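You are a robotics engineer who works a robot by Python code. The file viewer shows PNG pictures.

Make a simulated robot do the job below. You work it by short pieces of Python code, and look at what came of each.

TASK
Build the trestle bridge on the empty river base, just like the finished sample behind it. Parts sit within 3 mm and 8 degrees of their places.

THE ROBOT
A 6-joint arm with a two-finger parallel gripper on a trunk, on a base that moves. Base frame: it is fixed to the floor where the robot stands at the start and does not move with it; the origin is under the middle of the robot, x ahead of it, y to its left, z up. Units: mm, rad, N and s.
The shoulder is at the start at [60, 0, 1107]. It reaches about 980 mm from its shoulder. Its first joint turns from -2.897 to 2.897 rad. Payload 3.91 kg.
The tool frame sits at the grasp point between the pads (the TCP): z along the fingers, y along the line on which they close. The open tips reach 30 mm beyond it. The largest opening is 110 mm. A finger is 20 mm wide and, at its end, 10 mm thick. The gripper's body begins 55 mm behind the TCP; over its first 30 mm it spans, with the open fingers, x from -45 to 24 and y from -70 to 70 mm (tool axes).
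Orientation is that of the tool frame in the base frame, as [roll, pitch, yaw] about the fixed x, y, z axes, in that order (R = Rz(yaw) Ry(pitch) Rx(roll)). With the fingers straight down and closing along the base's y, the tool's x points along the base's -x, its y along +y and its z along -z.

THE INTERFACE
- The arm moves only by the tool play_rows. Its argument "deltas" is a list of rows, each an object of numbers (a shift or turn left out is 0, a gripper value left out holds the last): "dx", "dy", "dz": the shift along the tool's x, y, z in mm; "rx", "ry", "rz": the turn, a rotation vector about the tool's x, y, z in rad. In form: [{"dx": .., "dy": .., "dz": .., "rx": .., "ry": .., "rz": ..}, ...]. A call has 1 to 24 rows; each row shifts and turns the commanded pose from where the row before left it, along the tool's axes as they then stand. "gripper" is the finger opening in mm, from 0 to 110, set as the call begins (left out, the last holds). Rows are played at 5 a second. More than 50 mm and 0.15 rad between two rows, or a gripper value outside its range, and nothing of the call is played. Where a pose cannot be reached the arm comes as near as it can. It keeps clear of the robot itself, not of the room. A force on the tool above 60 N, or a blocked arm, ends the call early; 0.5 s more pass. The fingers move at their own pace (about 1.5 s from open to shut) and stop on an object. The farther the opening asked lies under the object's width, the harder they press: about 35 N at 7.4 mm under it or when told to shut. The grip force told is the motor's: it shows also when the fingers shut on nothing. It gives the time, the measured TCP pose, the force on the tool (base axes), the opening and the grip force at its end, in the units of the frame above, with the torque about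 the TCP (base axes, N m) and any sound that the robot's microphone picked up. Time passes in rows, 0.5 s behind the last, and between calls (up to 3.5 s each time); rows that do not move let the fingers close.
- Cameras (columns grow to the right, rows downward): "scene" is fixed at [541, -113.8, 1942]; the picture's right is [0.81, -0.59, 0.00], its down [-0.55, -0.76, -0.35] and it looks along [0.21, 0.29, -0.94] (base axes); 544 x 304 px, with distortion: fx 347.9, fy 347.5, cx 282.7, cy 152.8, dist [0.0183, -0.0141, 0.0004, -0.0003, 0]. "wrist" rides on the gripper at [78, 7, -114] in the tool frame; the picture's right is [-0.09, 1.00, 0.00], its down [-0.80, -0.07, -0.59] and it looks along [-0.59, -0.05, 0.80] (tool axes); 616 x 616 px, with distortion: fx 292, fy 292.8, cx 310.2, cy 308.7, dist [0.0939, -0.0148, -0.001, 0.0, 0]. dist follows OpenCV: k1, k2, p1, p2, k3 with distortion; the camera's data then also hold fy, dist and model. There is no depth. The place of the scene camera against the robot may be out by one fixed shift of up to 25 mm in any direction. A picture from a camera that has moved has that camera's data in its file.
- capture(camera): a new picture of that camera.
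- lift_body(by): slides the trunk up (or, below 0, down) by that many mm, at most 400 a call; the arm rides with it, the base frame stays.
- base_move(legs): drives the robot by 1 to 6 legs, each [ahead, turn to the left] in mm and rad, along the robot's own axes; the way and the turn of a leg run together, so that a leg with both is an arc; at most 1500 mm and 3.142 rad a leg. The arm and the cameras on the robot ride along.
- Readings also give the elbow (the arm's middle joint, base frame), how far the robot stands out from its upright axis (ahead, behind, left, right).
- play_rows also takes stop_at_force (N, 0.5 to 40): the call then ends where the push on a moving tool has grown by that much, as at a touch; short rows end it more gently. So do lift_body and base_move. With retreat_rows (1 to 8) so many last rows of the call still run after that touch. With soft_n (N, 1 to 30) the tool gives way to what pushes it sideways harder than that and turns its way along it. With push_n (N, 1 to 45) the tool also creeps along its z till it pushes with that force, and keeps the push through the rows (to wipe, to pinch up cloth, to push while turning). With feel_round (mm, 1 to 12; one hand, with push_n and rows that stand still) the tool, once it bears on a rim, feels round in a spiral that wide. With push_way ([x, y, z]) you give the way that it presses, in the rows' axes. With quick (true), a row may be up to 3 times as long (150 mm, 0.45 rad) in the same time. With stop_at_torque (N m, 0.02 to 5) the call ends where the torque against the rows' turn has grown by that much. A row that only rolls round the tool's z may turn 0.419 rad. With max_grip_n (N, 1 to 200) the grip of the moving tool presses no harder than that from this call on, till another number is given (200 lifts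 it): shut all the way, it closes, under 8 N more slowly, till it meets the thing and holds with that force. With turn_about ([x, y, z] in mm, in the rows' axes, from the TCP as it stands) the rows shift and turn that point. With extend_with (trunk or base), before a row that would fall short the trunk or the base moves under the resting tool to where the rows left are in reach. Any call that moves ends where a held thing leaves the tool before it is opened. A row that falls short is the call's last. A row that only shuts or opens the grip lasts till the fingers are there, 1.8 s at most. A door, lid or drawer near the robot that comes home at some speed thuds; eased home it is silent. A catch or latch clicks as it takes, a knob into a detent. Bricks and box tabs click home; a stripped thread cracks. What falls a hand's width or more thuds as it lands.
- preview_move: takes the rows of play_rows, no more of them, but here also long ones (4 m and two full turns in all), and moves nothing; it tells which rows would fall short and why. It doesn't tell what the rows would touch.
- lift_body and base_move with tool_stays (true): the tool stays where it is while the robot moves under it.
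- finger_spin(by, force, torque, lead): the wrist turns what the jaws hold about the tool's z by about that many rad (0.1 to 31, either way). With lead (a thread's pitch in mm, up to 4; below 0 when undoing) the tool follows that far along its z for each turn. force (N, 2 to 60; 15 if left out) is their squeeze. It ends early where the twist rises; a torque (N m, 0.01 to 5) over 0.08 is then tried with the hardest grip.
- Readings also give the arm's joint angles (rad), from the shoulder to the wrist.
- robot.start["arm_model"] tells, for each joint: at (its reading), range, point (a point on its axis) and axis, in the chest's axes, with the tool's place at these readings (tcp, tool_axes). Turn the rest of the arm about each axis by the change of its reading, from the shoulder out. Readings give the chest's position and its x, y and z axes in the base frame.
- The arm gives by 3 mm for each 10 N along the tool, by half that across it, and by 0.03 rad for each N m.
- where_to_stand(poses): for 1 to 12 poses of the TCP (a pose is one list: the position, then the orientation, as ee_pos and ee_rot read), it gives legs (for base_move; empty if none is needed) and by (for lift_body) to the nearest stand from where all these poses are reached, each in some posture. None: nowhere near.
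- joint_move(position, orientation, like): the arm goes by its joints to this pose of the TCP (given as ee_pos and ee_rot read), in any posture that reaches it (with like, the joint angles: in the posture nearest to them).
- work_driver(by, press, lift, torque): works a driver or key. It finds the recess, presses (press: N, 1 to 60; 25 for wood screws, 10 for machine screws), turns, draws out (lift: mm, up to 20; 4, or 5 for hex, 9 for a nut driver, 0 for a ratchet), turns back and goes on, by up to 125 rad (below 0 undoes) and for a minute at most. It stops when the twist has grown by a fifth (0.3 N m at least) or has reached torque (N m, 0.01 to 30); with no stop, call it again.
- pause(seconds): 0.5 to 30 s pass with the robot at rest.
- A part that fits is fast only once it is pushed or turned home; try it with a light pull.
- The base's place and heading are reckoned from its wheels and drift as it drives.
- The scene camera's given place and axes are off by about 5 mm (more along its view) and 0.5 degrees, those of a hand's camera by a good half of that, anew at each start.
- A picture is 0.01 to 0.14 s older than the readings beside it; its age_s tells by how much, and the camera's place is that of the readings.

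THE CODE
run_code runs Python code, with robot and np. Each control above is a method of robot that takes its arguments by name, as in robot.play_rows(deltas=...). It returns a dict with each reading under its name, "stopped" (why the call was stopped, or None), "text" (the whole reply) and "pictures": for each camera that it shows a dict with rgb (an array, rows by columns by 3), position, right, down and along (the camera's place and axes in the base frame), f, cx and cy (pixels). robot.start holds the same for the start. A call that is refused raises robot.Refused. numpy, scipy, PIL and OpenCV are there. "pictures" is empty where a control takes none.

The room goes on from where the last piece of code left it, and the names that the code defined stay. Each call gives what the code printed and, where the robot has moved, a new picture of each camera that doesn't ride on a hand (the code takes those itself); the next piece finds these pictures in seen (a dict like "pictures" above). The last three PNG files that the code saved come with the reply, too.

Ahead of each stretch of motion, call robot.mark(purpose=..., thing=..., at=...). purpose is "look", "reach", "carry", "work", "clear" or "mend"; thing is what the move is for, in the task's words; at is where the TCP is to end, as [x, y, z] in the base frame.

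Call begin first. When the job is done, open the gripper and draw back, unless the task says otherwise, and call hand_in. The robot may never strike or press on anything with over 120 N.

Request:
begin()

```text
The code runs in /workdir/runs/start0.
clock: 0.0
ee_pos: [452.3, -198.5, 1129.3]
ee_rot: [3.14, 0.001, 3.141]
wrist_force: [0.8, -0.6, -0.5]
wrist_torque: [-0.01, -0.01, 0.02]
opening: 110.2
grasp_force: 0.1
joint angles: [0.468, 0.168, 0.0, 1.953, 0.0, 1.021, -0.468]
elbow: [154.6, -47.9, 1495.9]
trunk travel left (down, up): [-532.0, 78.0]
robot x, y, heading: [3.1, 0.7, -0.001]
stands out: [508.0, 260.0, 270.0, 268.0]
chest position: [0.3, 0.6, 1106.8]
chest axes: [[1.0, 0.0, -0.0001], [0.0, 1.0, 0.0], [0.0001, 0.0, 1.0]]
at 0 s; pictures: scene
```

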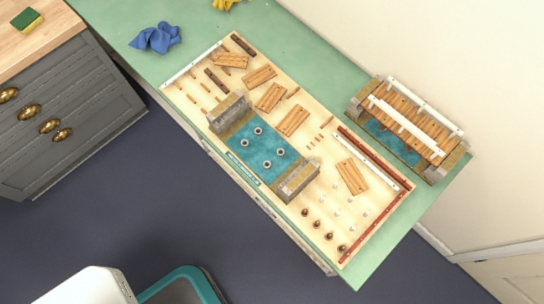

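```python
from PIL import Image
import cv2, json
print(robot.start.keys())
for k,v in robot.start.items():
    if k not in('pictures',): print(k, v)
s=robot.capture(camera='scene'); w=robot.capture(camera='wrist')
print(s['text']); print(w['text'])
for r in (s,w):
    for k,p in r['pictures'].items():
        print(k,{a:b for a,b in p.items() if a!='rgb'})
S0=s['pictures']['scene']; W0=w['pictures']['wrist']
Image.fromarray(S0['rgb']).resize((544*3,304*3),Image.LANCZOS).save('s.png')
Image.fromarray(W0['rgb']).resize((1232,1232),Image.LANCZOS).save('w.png')
```

```text
dict_keys(['stopped', 'text', 'clock', 'ee_pos', 'ee_rot', 'wrist_force', 'wrist_torque', 'opening', 'grasp_force', 'joint angles', 'elbow', 'trunk travel left (down, up)', 'robot x, y, heading', 'stands out', 'chest position', 'chest axes', 'pictures', 'arm_model'])
stopped None
text clock: 0.0
ee_pos: [452.3, -198.5, 1129.3]
ee_rot: [3.14, 0.001, 3.141]
wrist_force: [0.8, -0.6, -0.5]
wrist_torque: [-0.01, -0.01, 0.02]
opening: 110.2
grasp_force: 0.1
joint angles: [0.468, 0.168, 0.0, 1.953, 0.0, 1.021, -0.468]
elbow: [154.6, -47.9, 1495.9]
trunk travel left (down, up): [-532.0, 78.0]
robot x, y, heading: [3.1, 0.7, -0.001]
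stands out: [508.0, 260.0, 270.0, 268.0]
chest position: [0.3, 0.6, 1106.8]
chest axes: [[1.0, 0.0, -0.0001], [0.0, 1.0, 0.0], [0.0001, 0.0, 1.0]]
clock 0.0
ee_pos [452.3, -198.5, 1129.3]
ee_rot [3.14, 0.001, 3.141]
wrist_force [0.8, -0.6, -0.5]
wrist_torque [-0.01, -0.01, 0.02]
opening 110.2
grasp_force 0.1
joint angles [0.468, 0.168, 0.0, 1.953, 0.0, 1.021, -0.468]
elbow [154.6, -47.9, 1495.9]
trunk travel left (down, up) [-532.0, 78.0]
robot x, y, heading [3.1, 0.7, -0.001]
stands out [508.0, 260.0, 270.0, 268.0]
chest position [0.3, 0.6, 1106.8]
chest axes [[1.0, 0.0, -0.0001], [0.0, 1.0, 0.0], [0.0001, 0.0, 1.0]]
arm_model {'at': [0.46827, 0.16755, 0.0, 1.95337, 0.0, 1.02067, -0.46827], 'range': [[-2.86234, 2.86234], [-1.46608, 2.05949], [0.0, 0.0], [0.03491, 2.56563], [-2.86234, 2.86234], [-2.00713, 2.00713], [-3.00197, 3.00197]], 'point': [[59.9, 0.0, -159.8], [59.9, 0.0, 0.2], [77.8, -9.0, 118.5], [152.7, -46.9, 388.3], [260.4, -101.4, 358.6], [451.8, -198.2, 227.1], [451.8, -198.2, 157.1]], 'axis': [[0.0001, 0.0, -1.0], [0.4514, 0.8923, 0.0], [0.0, 0.0, 0.0], [0.4514, 0.8923, 0.0], [0.7607, -0.3848, -0.5227], [0.4514, 0.8923, 0.0], [0.0001, 0.0, -1.0]], 'slides': [False, False, False, False, False, False, False], 'tcp': [451.8, -198.2, 22.1], 'tool_axes': [[-1.0, 0.0, -0.0001], [0.0, 1.0, 0.0], [0.0001, 0.0, -1.0]]}
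taken
taken
scene {'position': array([ 541. , -113.8, 1942. ]), 'right': array([ 0.8091, -0.5876,  0.    ]), 'down': array([-0.5498, -0.7571, -0.3527]), 'along': array([ 0.2072,  0.2854, -0.9357]), 'f': 347.9, 'cx': 282.7, 'cy': 152.8, 'fy': 347.5, 'dist': array([ 0.0183, -0.0141,  0.0004, -0.0003,  0.    ]), 'model': 'radial', 'age_s': 0.038}
wrist {'position': array([ 373.8, -191. , 1241.8]), 'right': array([ 8.89e-02,  9.96e-01, -1.00e-04]), 'down': array([ 0.801 , -0.0715,  0.5943]), 'along': array([ 0.5919, -0.0529, -0.8042]), 'f': 292.0, 'cx': 310.2, 'cy': 308.7, 'fy': 292.8, 'dist': array([ 0.0939, -0.0148, -0.001 ,  0.    ,  0.    ]), 'model': 'radial', 'age_s': 0.051}
at 0 s; pictures: s.png, w.png
```

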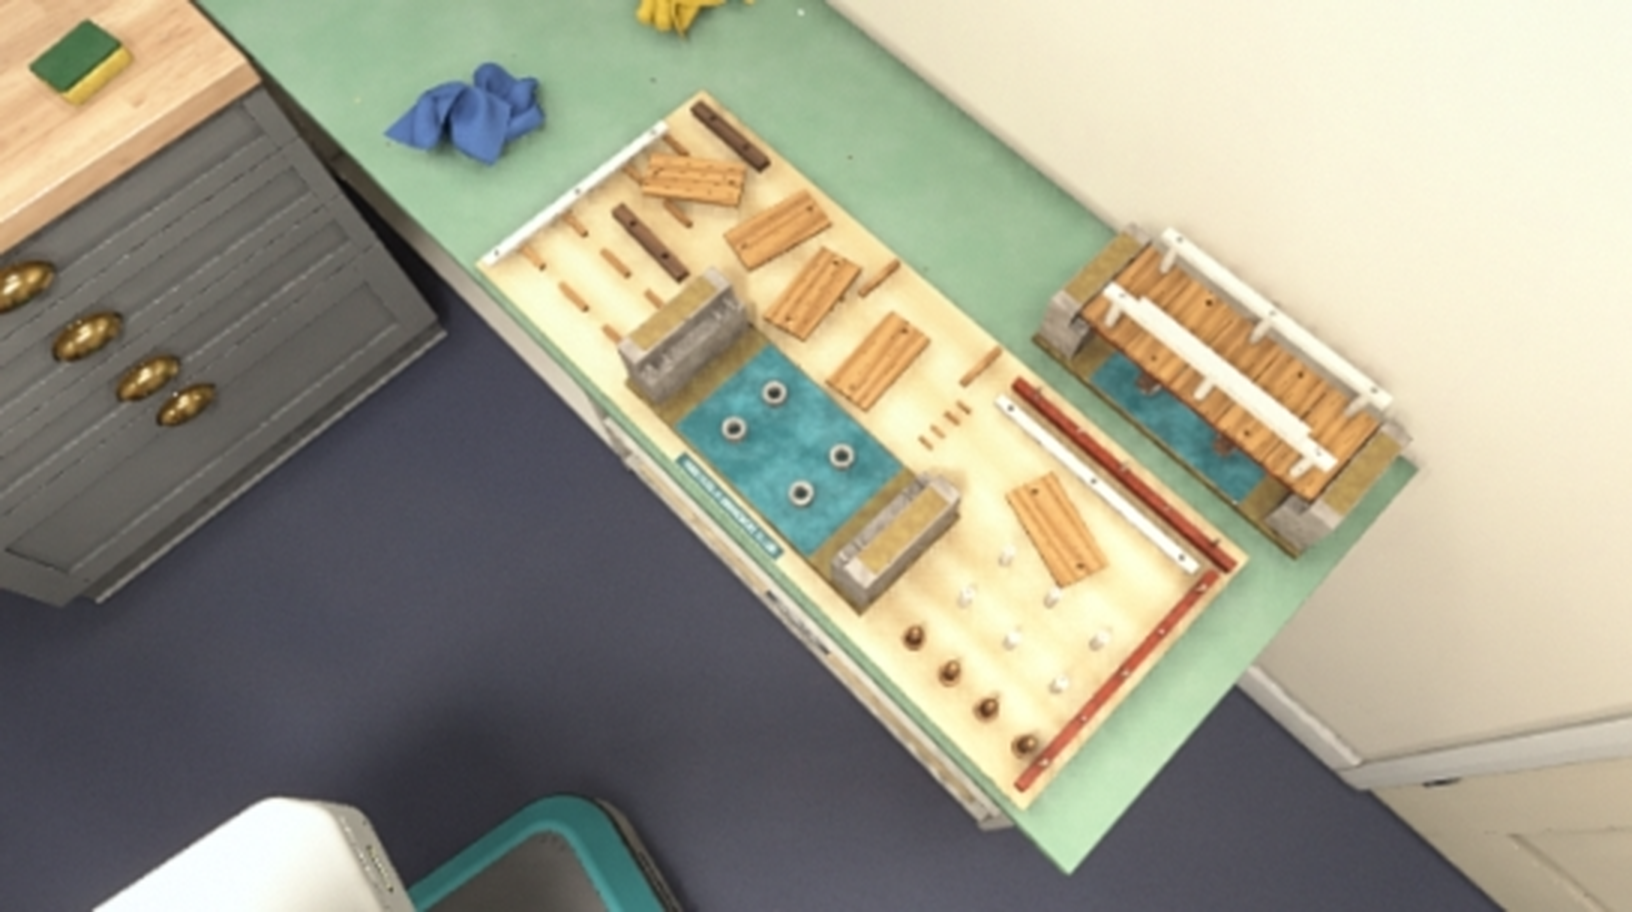

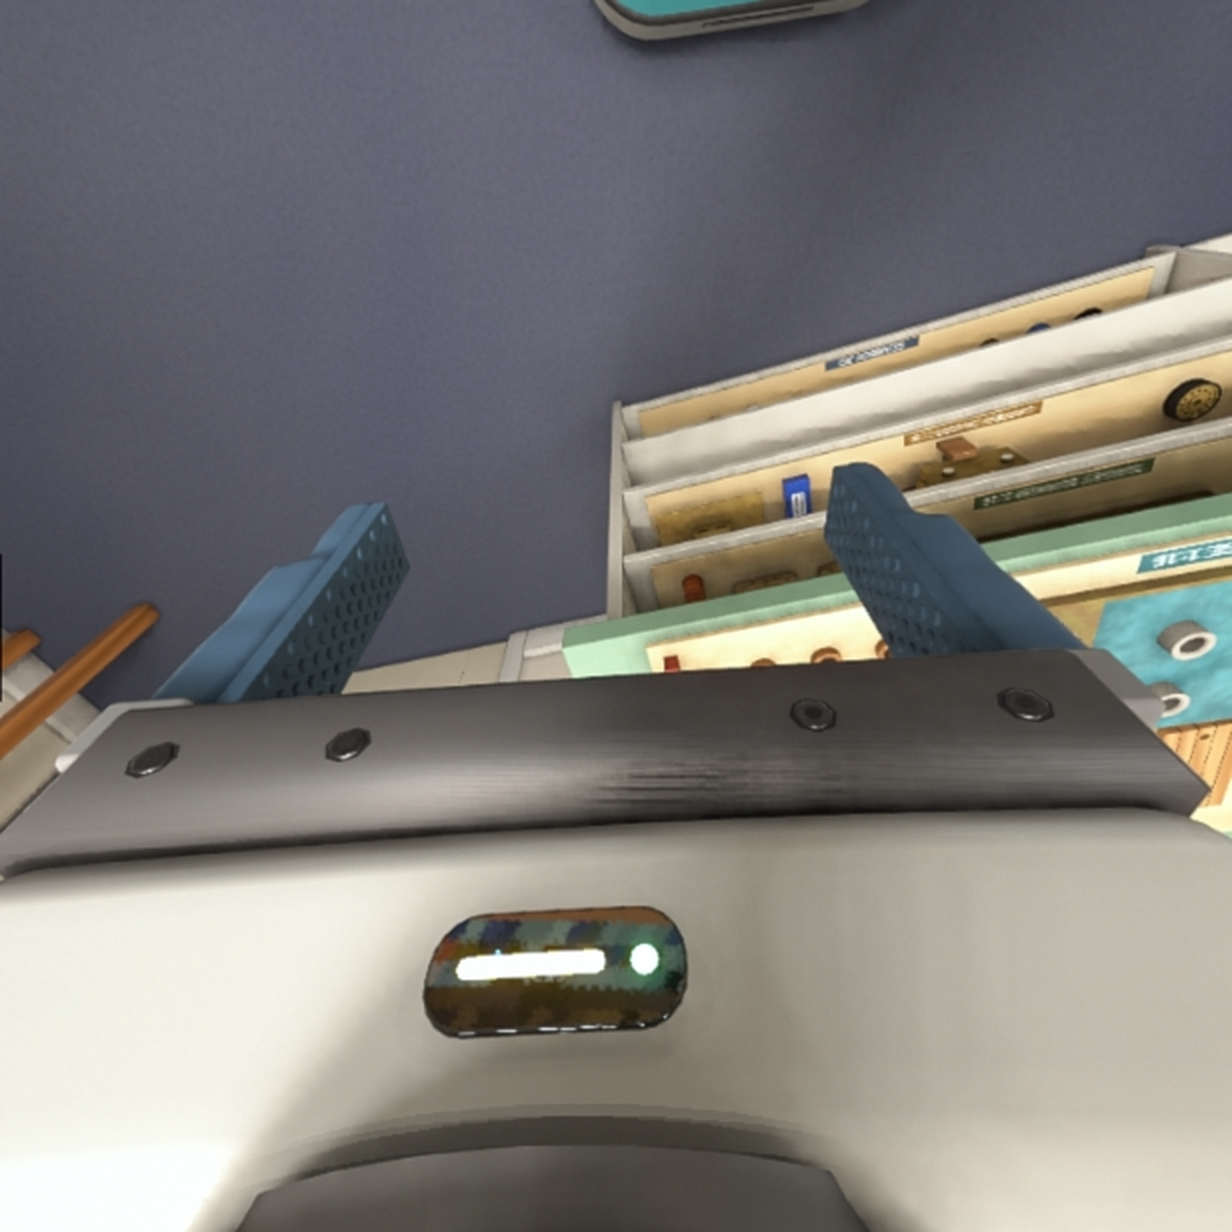

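```python
from scipy.spatial.transform import Rotation as Rot
def cap(cam,n=1):
    ims=[];
    for i in range(n):
        p=robot.capture(camera=cam)['pictures'][cam]; ims.append(p['rgb'].astype(np.float32))
    p=dict(p); p['rgb']=np.clip(np.mean(ims,0)+.5,0,255).astype(np.uint8); return p
def Kd(p):
    return np.array([[p['f'],0,p['cx']],[0,p['fy'],p['cy']],[0,0,1.]]), np.array(p['dist'],float)
def Rc(p):
    R=np.array([p['right'],p['down'],p['along']],float).T
    U,_,Vt=np.linalg.svd(R); return U@Vt
def ray(p,uv):
    K,d=Kd(p); uv=np.array(uv,float).reshape(-1,1,2)
    n=cv2.undistortPointsIter(uv,K,d,None,None,(3,50,1e-9)).reshape(-1,2)
    v=np.c_[n,np.ones(len(n))]@Rc(p).T
    return v/np.linalg.norm(v,axis=1)[:,None]
def onz(p,uv,z):
    v=ray(p,uv); o=np.array(p['position'],float); t=(z-o[2])/v[:,2]
    return np.squeeze(o+v*t[:,None])
def proj(p,P):
    P=np.array(P,float).reshape(-1,3); K,d=Kd(p)
    Q=(P-np.array(p['position']))@Rc(p)
    return np.squeeze(cv2.projectPoints(Q,np.zeros(3),np.zeros(3),K,d)[0])
def tri(obs):
    A=np.zeros((3,3));b=np.zeros(3)
    for p,uv in obs:
        v=ray(p,uv)[0]; M=np.eye(3)-np.outer(v,v); A+=M; b+=M@np.array(p['position'])
    X=np.linalg.solve(A,b)
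    return X,[np.round(proj(p,X)-np.array(uv),1) for p,uv in obs]
def crop(p,x0,y0,x1,y1,k,name,grid=0):
    im=cv2.resize(p['rgb'][y0:y1,x0:x1],None,fx=k,fy=k,interpolation=cv2.INTER_CUBIC)
    im=np.ascontiguousarray(im)
    if grid:
        for x in range((x0//grid+1)*grid,x1,grid):
            X=int((x-x0+.5)*k); cv2.line(im,(X,0),(X,8),(255,0,0),1); cv2.putText(im,str(x),(X-12,20),0,0.4,(255,0,0),1)
        for y in range((y0//grid+1)*grid,y1,grid):
            Y=int((y-y0+.5)*k); cv2.line(im,(0,Y),(8,Y),(255,0,0),1); cv2.putText(im,str(y),(10,Y+4),0,0.4,(255,0,0),1)
    Image.fromarray(im).save(name)
S0=cap('scene',12)
crop(S0,335,65,485,195,9,'a.png',10)
crop(S0,150,20,330,160,8,'b.png',10)
crop(S0,265,110,425,280,7,'c.png',10)
print(tri([(S0,(267,164)),(W0,(595,321))]))
print(tri([(S0,(356.5,291)),(W0,(282,315))]))
```

```text
(array([712.12889084, 213.8977747 , 869.5487673 ]), [array([-0.9, -0.1]), array([-2.4,  1.1])])
(array([ 711.21277662, -268.58806912,  797.2919066 ]), [array([1.3, 2.1]), array([ 3.6, -0.2])])
at 0 s; pictures: a.png, b.png, c.png
```

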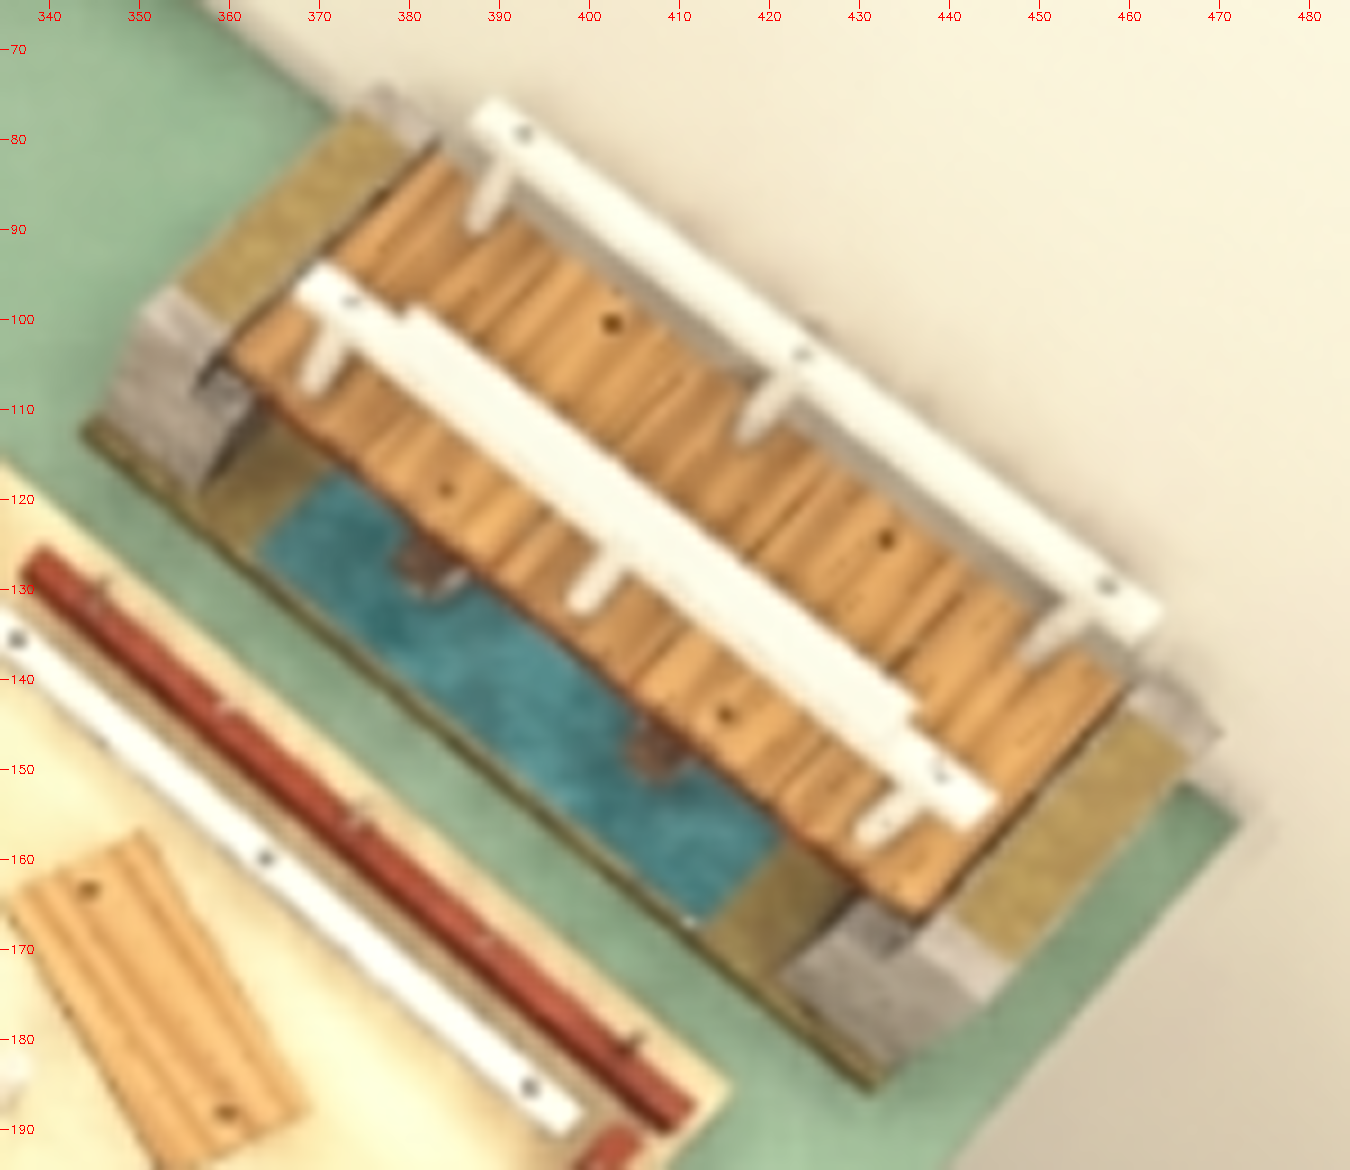

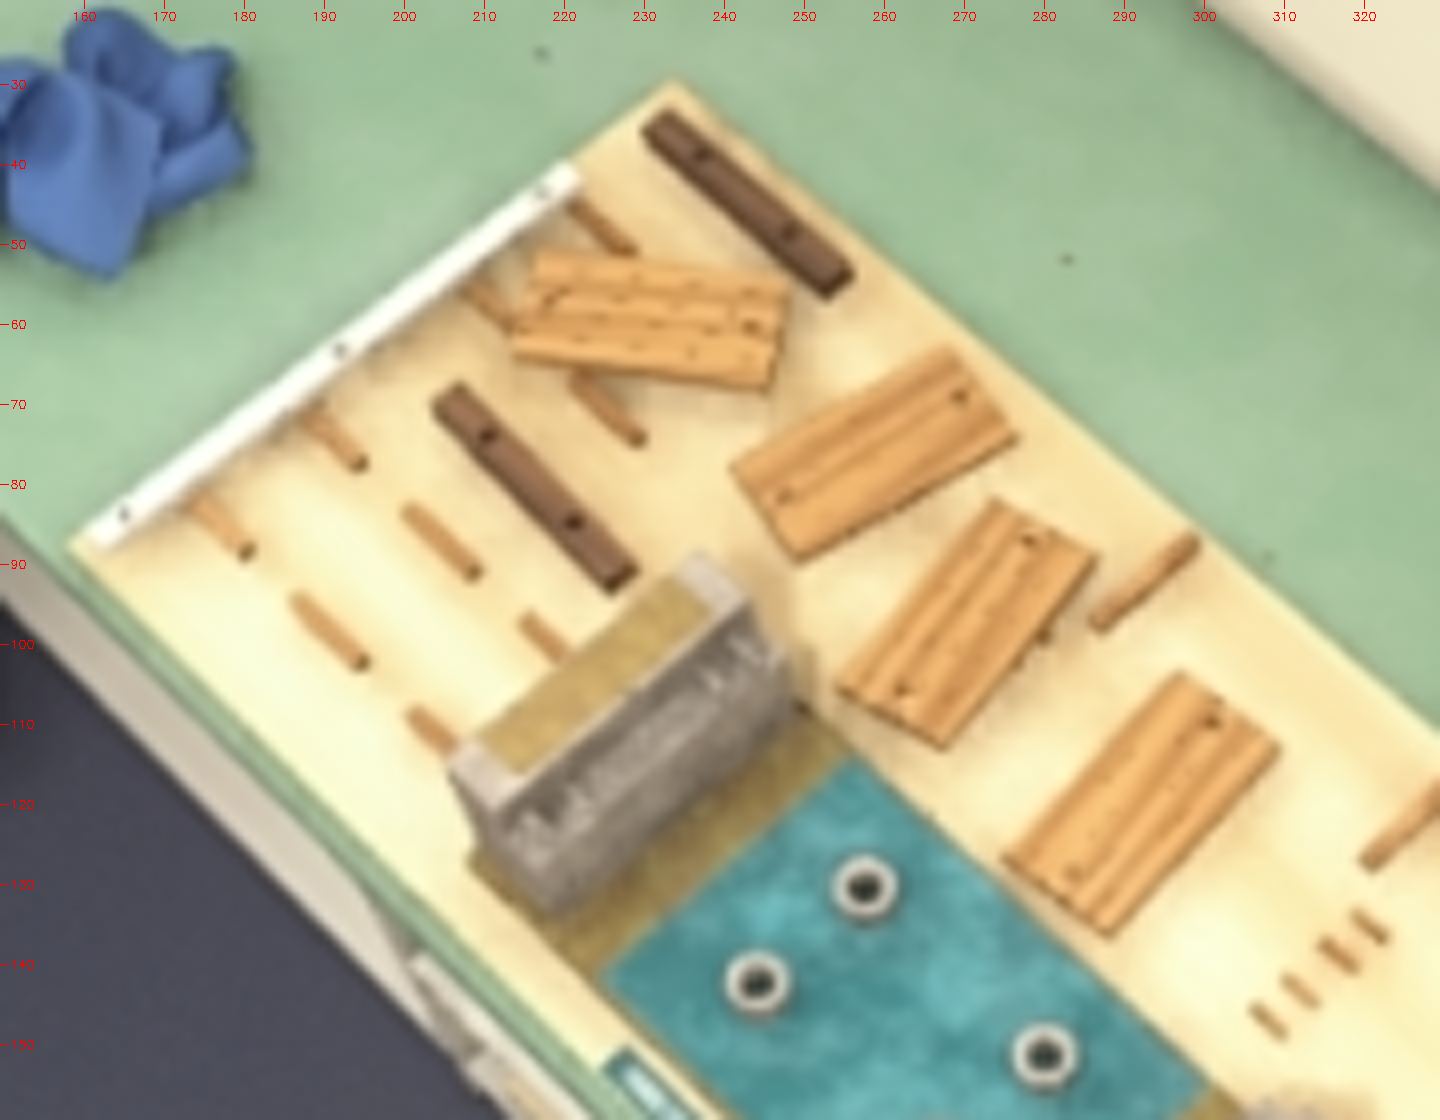

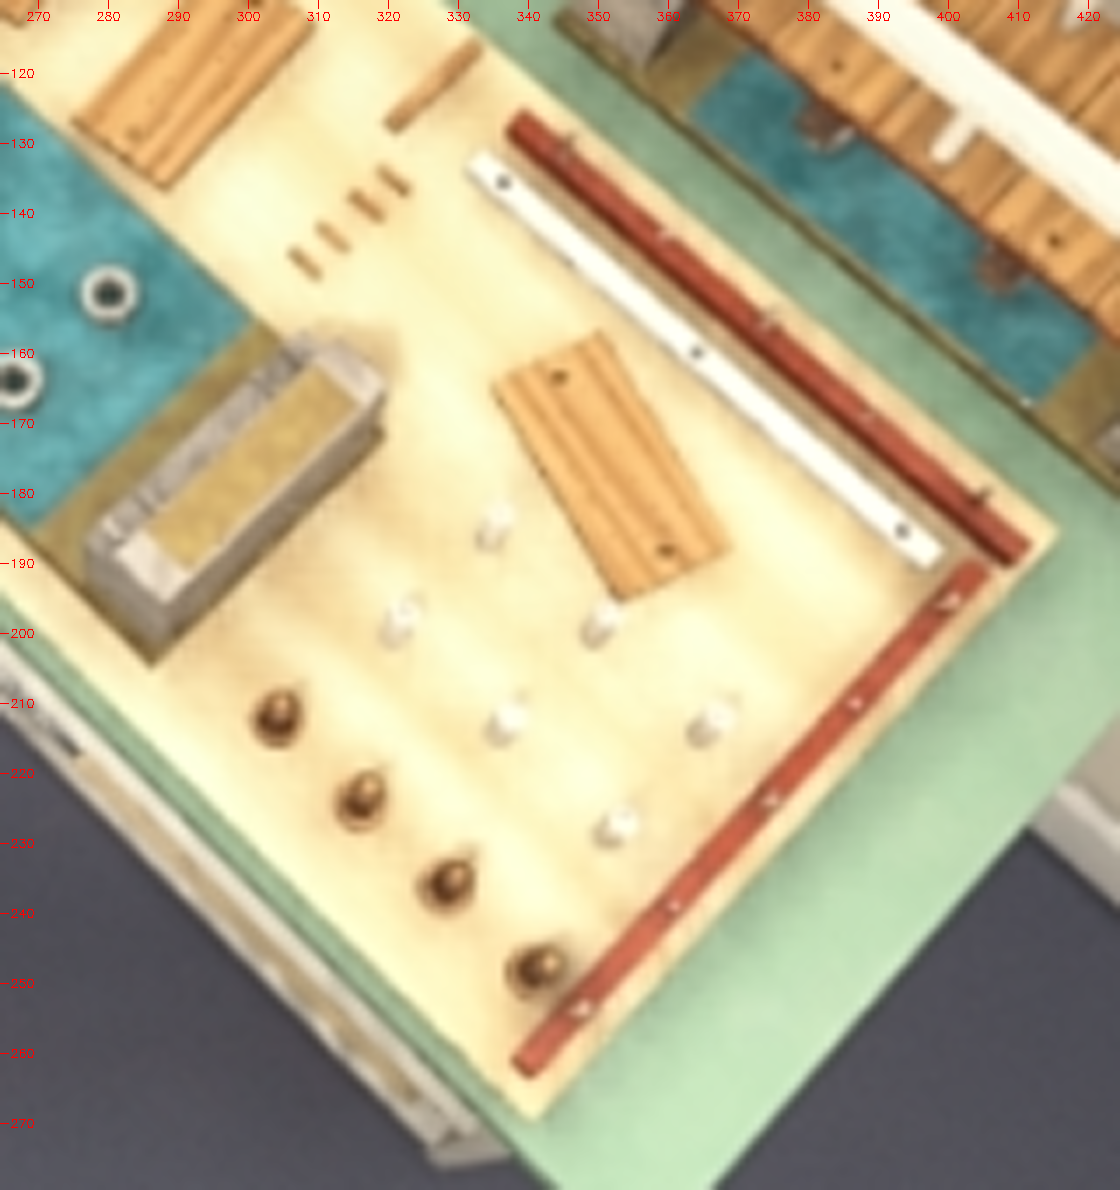

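```python
np.set_printoptions(precision=1,suppress=True)
# triangulate some more
crop(W0,270,230,616,420,4,'a.png',20)
def ortho(p,z,x0,x1,y0,y1,res,name=None,grid=50):
    # picture up = +x, left = +y
    xs=np.arange(x1,x0,-res); ys=np.arange(y1,y0,-res)
    X,Y=np.meshgrid(xs,ys,indexing='ij')
    P=np.c_[X.ravel(),Y.ravel(),np.full(X.size,float(z))]
    uv=proj(p,P).reshape(X.shape+(2,)).astype(np.float32)
    im=cv2.remap(p['rgb'],uv[...,0],uv[...,1],cv2.INTER_CUBIC)
    if grid:
        for x in range((int(x0)//grid+1)*grid,int(x1),grid):
            r=int((x1-x)/res); cv2.line(im,(0,r),(8,r),(255,0,0),1); cv2.putText(im,str(x),(10,r+4),0,0.4,(255,0,0),1)
        for y in range((int(y0)//grid+1)*grid,int(y1),grid):
            c=int((y1-y)/res); cv2.line(im,(c,0),(c,8),(255,0,0),1); cv2.putText(im,str(y),(c-12,20),0,0.4,(255,0,0),1)
    if name: Image.fromarray(im).save(name)
    return im
ortho(S0,850,450,1300,-400,900,0.85,'b.png')
print(tri([(S0,(341,269.5)),(W0,(323,323))]))
print(tri([(S0,(356.5,291)),(W0,(282,315))]))
```

```text
(array([ 708.3, -190.8,  832.3]), [array([1.6, 1.9]), array([ 3.8, -0.7])])
(array([ 711.2, -268.6,  797.3]), [array([1.3, 2.1]), array([ 3.6, -0.2])])
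at 0 s; pictures: a.png, b.png
```

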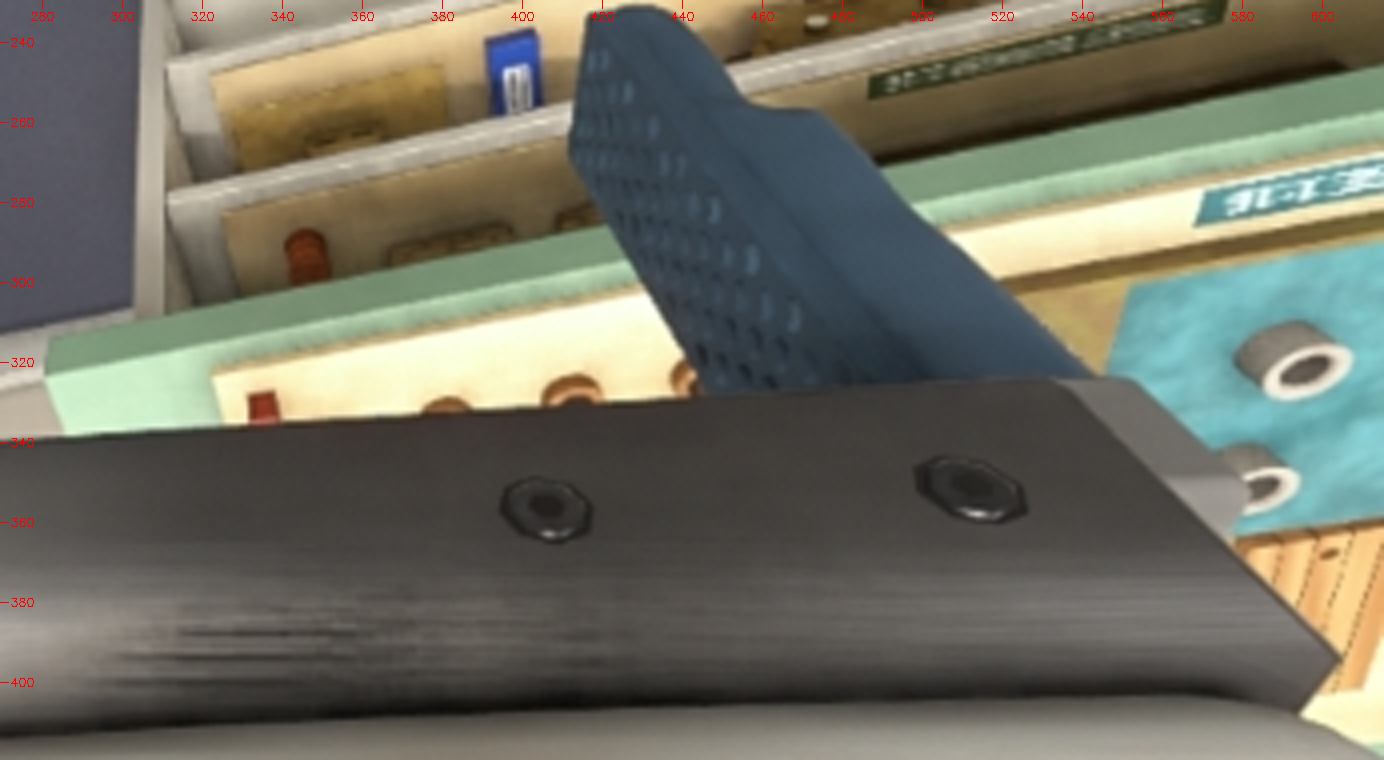

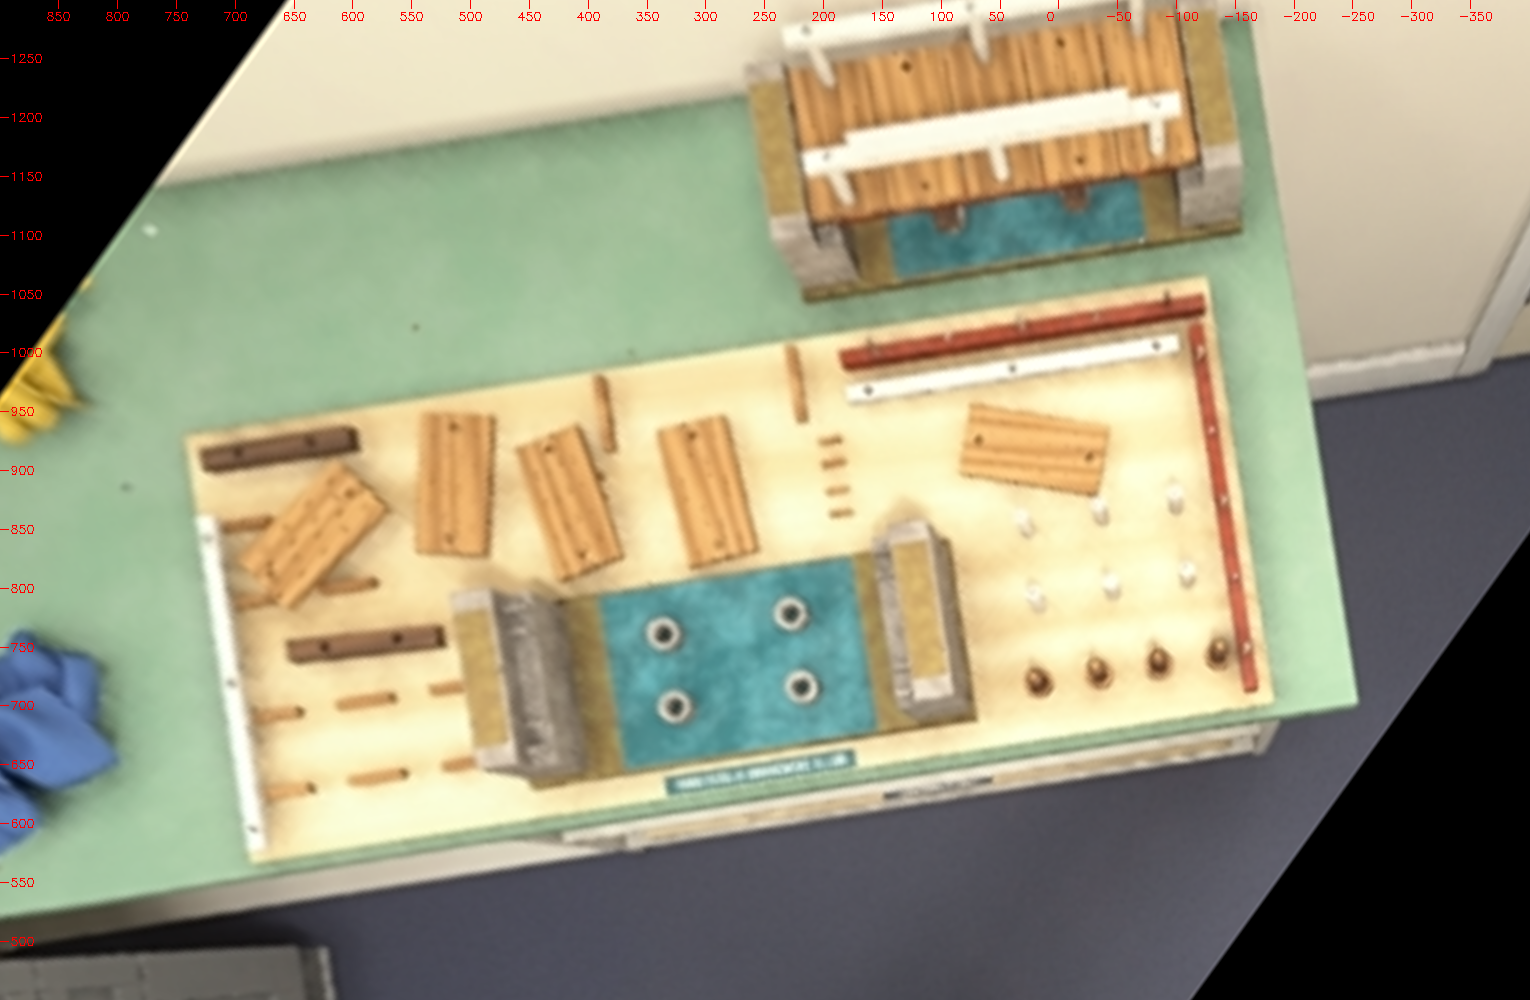

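```python
from scipy.optimize import least_squares, fsolve
print('table edge',onz(S0,[(356.5,291),(158,95),(100,38)],825))
print('tray',onz(S0,[(341,269.5),(158,87.5),(233.5,29.5),(415.8,185.5)],832))
print('cabinet top',onz(S0,[(86,25),(0,75)],900),'foot',onz(S0,[(148,111),(33,200)],0))
def drive(legs,p=(3.1,0.7,-0.001),n=1):
    x,y,h=p; out=[]
    for a,t in legs:
        for i in range(50):
            x+=a/50*np.cos(h+t/100); y+=a/50*np.sin(h+t/100); h+=t/50; out.append((x,y,h))
    return np.array(out)
H=0.148
f=lambda q: drive([(q[0],q[1]),(q[0],H+0.001-q[1]),(50,0)])[-1,:2]-np.array([292,246])
q=fsolve(f,[200,1.3]); print(q.tolist())
legs=[[float(q[0]),float(q[1])],[float(q[0]),float(H+0.001-q[1])],[50.,0.]]
tr=drive(legs)
n=np.array([np.cos(H),np.sin(H)])
mx=0;my=0
for x,y,h in tr:
    for cx,cy in [(260,270),(260,-270),(-260,270),(-260,-270)]:
        c=np.array([x+cx*np.cos(h)-cy*np.sin(h),y+cx*np.sin(h)+cy*np.cos(h)]); mx=max(mx,c@n); my=max(my,c[1])
print(mx,my)
```

```text
table edge [[ 707.6 -258.1  825. ]
 [ 552.8  677.1  825. ]
 [ 493.8 1032.7  825. ]]
tray [[ 707.8 -183.8  832. ]
 [ 567.9  699.8  832. ]
 [ 935.   757.4  832. ]
 [1073.2 -125.2  832. ]]
cabinet top [[ 481.  1039.6  900. ]
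 [ 147.7 1015.   900. ]] foot [[ 455.9 1197.3    0. ]
 [-335.7 1076.    -0. ]]
[183.92663523557135, 1.491251374440823]
585.0830811453321 586.0585834713966
at 0 s; pictures: none, as the robot has not moved
```

```python
H=0.157
f=lambda q: drive([(q[0],q[1]),(q[0],H+0.001-q[1]),(40,0)])[-1,:2]-np.array([290,244])
q=fsolve(f,[200,1.3])
legs=[[float(q[0]),float(q[1])],[float(q[0]),float(H+0.001-q[1])],[40.,0.]]
robot.mark(purpose='reach',thing='the river base and its parts',at=[768,119,1129])
r=robot.base_move(legs=legs); print(r['text'])
W1=cap('wrist',4)
crop(W1,0,0,616,420,2.4,'w.png',50)
```

```text
clock: 8.4
ee_pos: [757.9, 147.6, 1128.6]
ee_rot: [-3.141, -0.002, -2.95]
wrist_force: [1.2, -0.1, 0.2]
wrist_torque: [0.0, -0.01, 0.01]
opening: 110.2
grasp_force: 0.1
joint angles: [0.468, 0.166, 0.0, 1.955, 0.0, 1.019, -0.468]
elbow: [434.6, 241.2, 1495.6]
trunk travel left (down, up): [-532.0, 78.0]
robot x, y, heading: [278.7, 256.4, 0.192]
stands out: [508.0, 260.0, 270.0, 268.0]
chest position: [276.1, 256.8, 1106.2]
chest axes: [[0.9818, 0.1899, -0.0005], [-0.1899, 0.9818, 0.0001], [0.0005, 0.0, 1.0]]
at 8 s; pictures: scene, w.png
```

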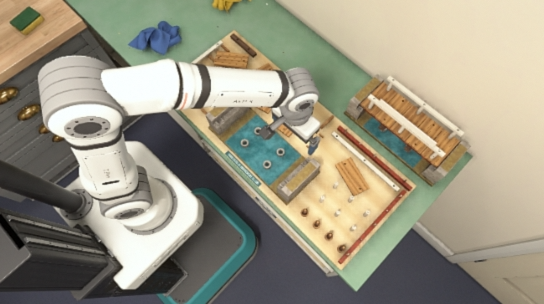

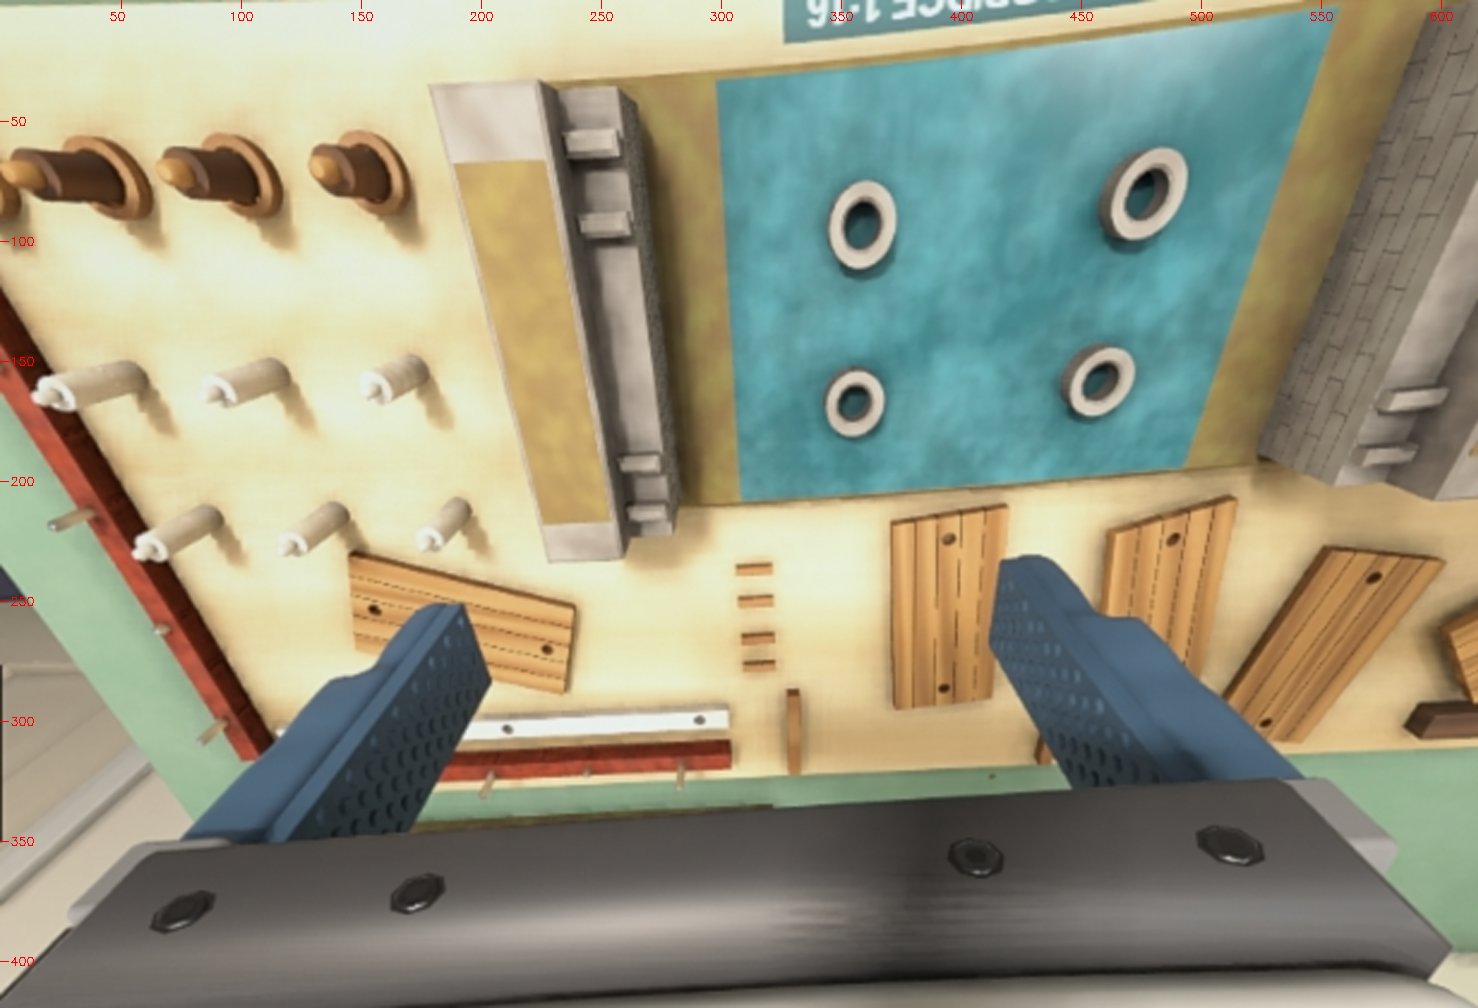

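```python
np.set_printoptions(precision=2,suppress=True)
k=2.4
def px(a): return np.array(a,float)/k-0.5
print('river',onz(W1,px([(717,80),(1338,7),(741,502),(1187,467)]),840))
for nm,ws,ss in [('sNR',(862,224),(267,164)),('sFR',(855,402),(280,151.4)),('sNL',(1148,193),(244.2,142.2)),('sFL',(1102,381),(257.4,130.4)),('hole',(949,539),(283.6,128.6)),('hole',(944,688),(301,109.6))]:
    print(nm,tri([(W1,px(ws)),(S0,ss)]))
def Rdown(yaw,pitch=0.):
    # pitch>0: fingers lean forward (away from the camera side)
    return Rot.from_euler('z',yaw).as_matrix()@Rot.from_euler('y',-pitch).as_matrix()@np.diag([-1.,1,-1])
def pose(r): return np.array(r['ee_pos'],float),Rot.from_euler('xyz',r['ee_rot']).as_matrix()
last=r
CP,CR=pose(r)
def plan(wps,p0,R0,vmax=42.,wmax=0.13,blend=25.,acc=16.,vend=None):
    """wps: list of (pos,R). returns list of absolute poses, one per row, on a rounded path with smooth speed"""
    P=[np.array(p0,float)]+[np.array(w[0],float) for w in wps]; Rs=[R0]+[w[1] for w in wps]
    kw=vmax/wmax
    dp=[];dr=[]
    ref=Rot.from_matrix(Rs[0]); 
    # dense polyline
    pts=[];rots=[]
    for i in range(len(P)-1):
        rv=Rot.from_matrix(Rs[i].T@Rs[i+1]).as_rotvec()
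        L=max(np.linalg.norm(P[i+1]-P[i]),np.linalg.norm(rv)*kw,1e-6); n=max(int(np.ceil(L)),1)
        for t in np.arange(n)/n:
            pts.append(P[i]+(P[i+1]-P[i])*t); rots.append(Rs[i]@Rot.from_rotvec(rv*t).as_matrix())
    pts.append(P[-1]); rots.append(Rs[-1]); pts=np.array(pts); rots=np.array(rots); N=len(pts)
    sp=pts.copy(); sr=rots.copy()
    for j in range(N):
        h=int(min(blend,j,N-1-j))
        if h>0:
            sp[j]=pts[j-h:j+h+1].mean(0); U,_,Vt=np.linalg.svd(rots[j-h:j+h+1].mean(0)); sr[j]=U@Vt
    ds=np.maximum(np.linalg.norm(np.diff(sp,axis=0),axis=1),[np.linalg.norm(Rot.from_matrix(sr[j].T@sr[j+1]).as_rotvec())*kw for j in range(N-1)])
    s=np.r_[0,np.cumsum(ds)]; L=s[-1]
    if L<1e-6: return [(P[-1],Rs[-1])]
    sm=(s[1:]+s[:-1])/2
    v=np.minimum(vmax,np.minimum(np.sqrt(2*acc*sm),np.sqrt(2*(vend or acc)*(L-sm)))); v=np.maximum(v,1e-3)
    t=np.r_[0,np.cumsum(ds/v)]; n=max(int(np.ceil(t[-1])),1)
    out=[]
    for i in range(1,n+1):
        x=np.interp(t[-1]*i/n,t,np.arange(N)); j=min(int(x),N-2); a=x-j
        out.append((sp[j]*(1-a)+sp[j+1]*a, sr[j]@Rot.from_rotvec(Rot.from_matrix(sr[j].T@sr[j+1]).as_rotvec()*a).as_matrix()))
    return out
def torows(poses,p0,R0):
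    rows=[];p,R=p0,R0
    for q,Q in poses:
        d=R.T@(q-p); w=Rot.from_matrix(R.T@Q).as_rotvec()
        rows.append(dict(dx=float(d[0]),dy=float(d[1]),dz=float(d[2]),rx=float(w[0]),ry=float(w[1]),rz=float(w[2]))); p,R=q,Q
    return rows
def brief(r):
    p,R=pose(r)
    print('t',r['clock'],'pos',r['ee_pos'],'rot',r['ee_rot'],'F',r['wrist_force'],'T',r['wrist_torque'],'open',r['opening'],'grip',r['grasp_force'],'stop',r['stopped'])
    extra=[l for l in r['text'].split('\n') if not any(l.startswith(s) for s in('clock','ee_','wrist_','opening','grasp_f','joint a','elbow','trunk tr','robot x','stands','chest'))]
    if extra: print('   ',extra)
def go(wps,grip=None,preview=False,vmax=42.,wmax=0.13,blend=25.,acc=16.,vend=None,hold=0,**kw):
    global CP,CR,last
    ps=plan(wps,CP,CR,vmax,wmax,blend,acc,vend); ps=ps+[ps[-1]]*hold
    if preview:
        print(len(ps),'rows'); st=max(1,int(np.ceil(len(ps)/23))); q=ps[::-1][::st][::-1]
        print(robot.preview_move(deltas=torows(q,CP,CR))['text']); return
    while ps:
        part,ps=ps[:24],ps[24:]
        rows=torows(part,CP,CR)
        if grip is not None: rows[0]['gripper']=float(grip)
        last=robot.play_rows(deltas=rows,**kw)
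        if last['stopped']:
            CP,CR=pose(last); break
        CP,CR=part[-1]
    brief(last); p,R=pose(last)
    print('    err',p-CP,np.round(Rot.from_matrix(R@CR.T).as_rotvec(),4).tolist())
    return last
```

```text
river [[646.06 123.48 840.  ]
 [608.73 357.29 840.  ]
 [808.56 149.2  840.  ]
 [769.88 385.37 840.  ]]
sNR (array([ 684.27,  163.1 , 1038.2 ]), [array([-5.5,  6.1]), array([-1.3, -0.1])])
sFR (array([ 724.52,  167.39, 1050.99]), [array([-6.6, 18.4]), array([-3.4,  1.6])])
sNL (array([ 672.41,  245.26, 1023.45]), [array([19.7,  5. ]), array([1.7, 3.5])])
sFL (array([ 717.01,  251.94, 1025.04]), [array([14.1, 15.7]), array([0.1, 4.9])])
hole (array([859.9 , 316.85, 741.25]), [array([5.9, 5. ]), array([0.4, 3.6])])
hole (array([953.67, 329.6 , 781.87]), [array([5.1, 1.4]), array([1.4, 2.1])])
at 8 s; pictures: none, as the robot has not moved
```

```python
H=0.158
RT=Rot.from_euler('z',H).as_matrix()
def B(u,v,z): return RT@np.array([u,v,z],float)
def T(p): return np.array(p,float)@RT
def D(yaw=0.,pitch=0.): return Rdown(H+yaw,pitch)
print(T(CP))
tgt=B(975,-130,1065)
go([(tgt,D(-0.08,0.62))],preview=True)
robot.mark(purpose='look',thing='the finished sample bridge',at=tgt.tolist())
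go([(tgt,D(-0.08,0.62))])
W2=cap('wrist',6); W2['r']=last
def show(p,name='w.png',box=(0,0,616,370),k=2.5,grid=20):
    # drawn turned by 180 degrees (far = up); the labels are true pixel numbers
    x0,y0,x1,y1=[int(b) for b in box]; x0=max(x0,0);y0=max(y0,0);x1=min(x1,616);y1=min(y1,616)
    im=cv2.resize(p['rgb'][y0:y1,x0:x1],None,fx=k,fy=k,interpolation=cv2.INTER_CUBIC)
    im=np.ascontiguousarray(im[::-1,::-1]); h,w=im.shape[:2]
    if grid:
        for x in range((x0//grid+1)*grid,x1,grid):
            X=w-1-int((x-x0+.5)*k); cv2.line(im,(X,0),(X,8),(255,0,0),1); cv2.putText(im,str(x),(X-12,20),0,0.38,(255,0,0),1)
        for y in range((y0//grid+1)*grid,y1,grid):
            Y=h-1-int((y-y0+.5)*k); cv2.line(im,(0,Y),(8,Y),(255,0,0),1); cv2.putText(im,str(y),(10,Y+4),0,0.38,(255,0,0),1)
    Image.fromarray(im).save(name)
show(W2)
```

```text
[ 771.68   26.51 1128.6 ]
9 rows
every row is in reach
t 10.6 pos [984.1, 24.0, 1067.4] rot [-3.138, 0.623, -3.061] F [-0.5, -0.6, 0.2] T [0.0, 0.02, 0.04] open 110.2 grip 0.1 stop None
    ["joints allow a turn about the tool's z of: [4.014, -1.92]"]
    err [ 0.79 -1.03  2.4 ] [-0.0027, -0.0032, 0.0005]
at 11 s; pictures: scene, w.png
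```

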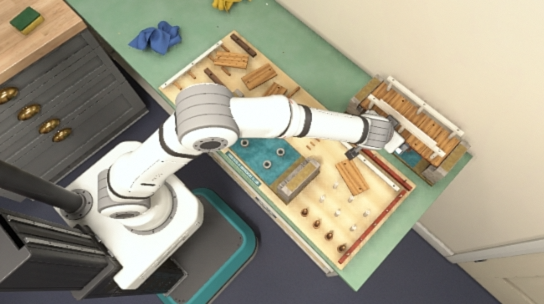

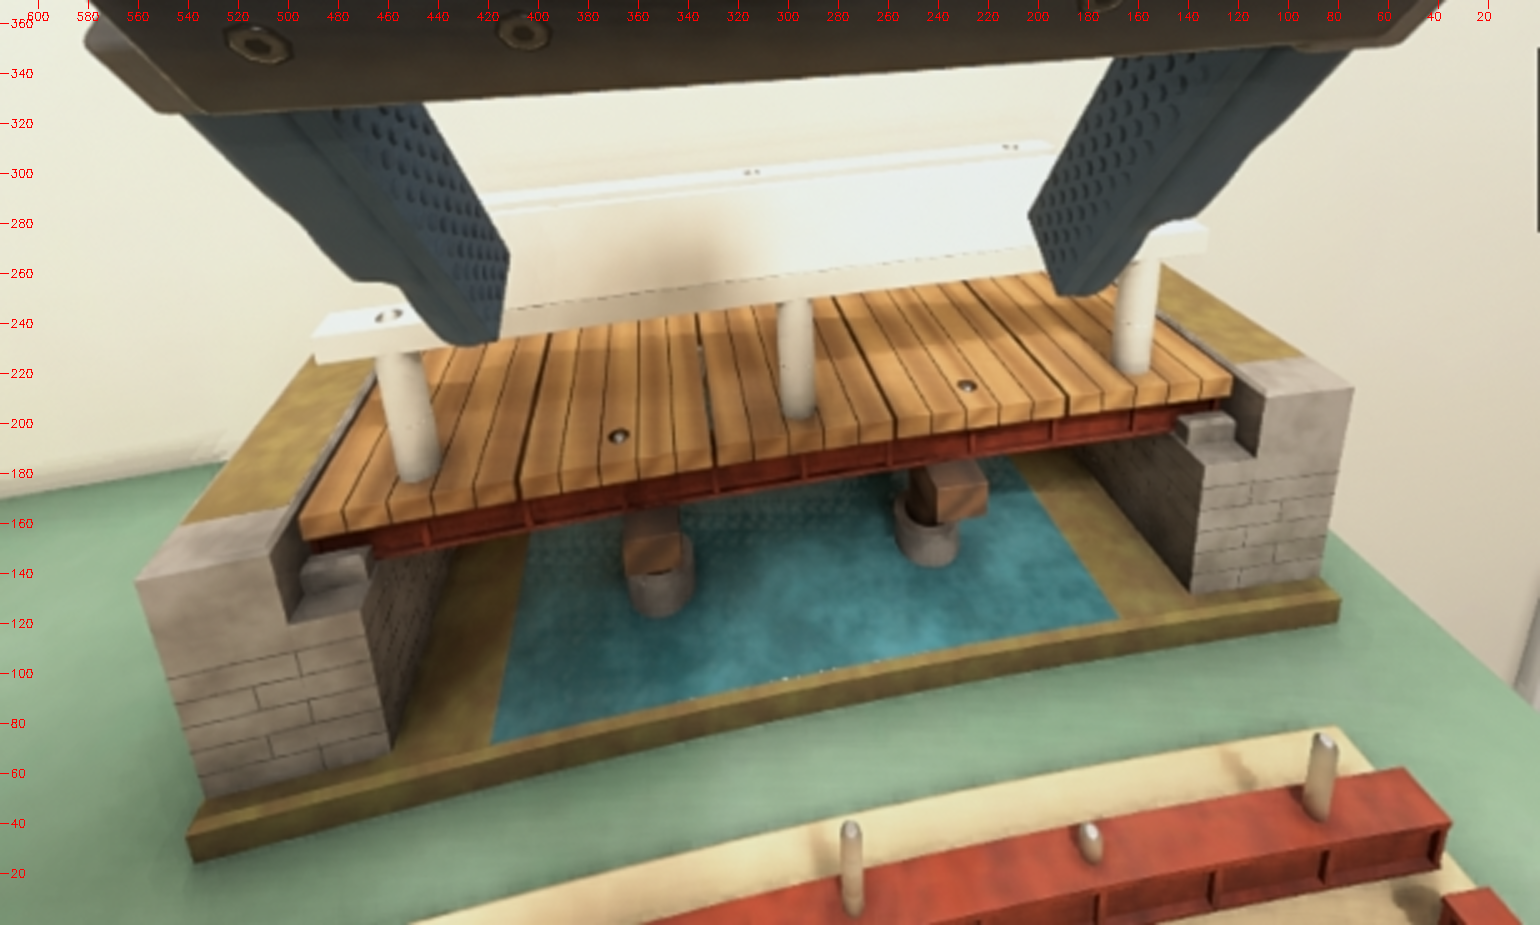

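```python
q=dict(W2); a=W2['rgb'].astype(float); q['rgb']=np.clip((a-190)*4.5,0,255).astype(np.uint8)
show(q,'a.png',(120,200,510,345),4)
show(W2,'b.png',(80,100,400,290),4.8)
q=dict(S0); a=S0['rgb'].astype(float); q['rgb']=np.clip((a-200)*4.6,0,255).astype(np.uint8)
crop(q,355,65,475,175,9,'c.png',10)
```

```text
at 11 s; pictures: a.png, b.png, c.png
```

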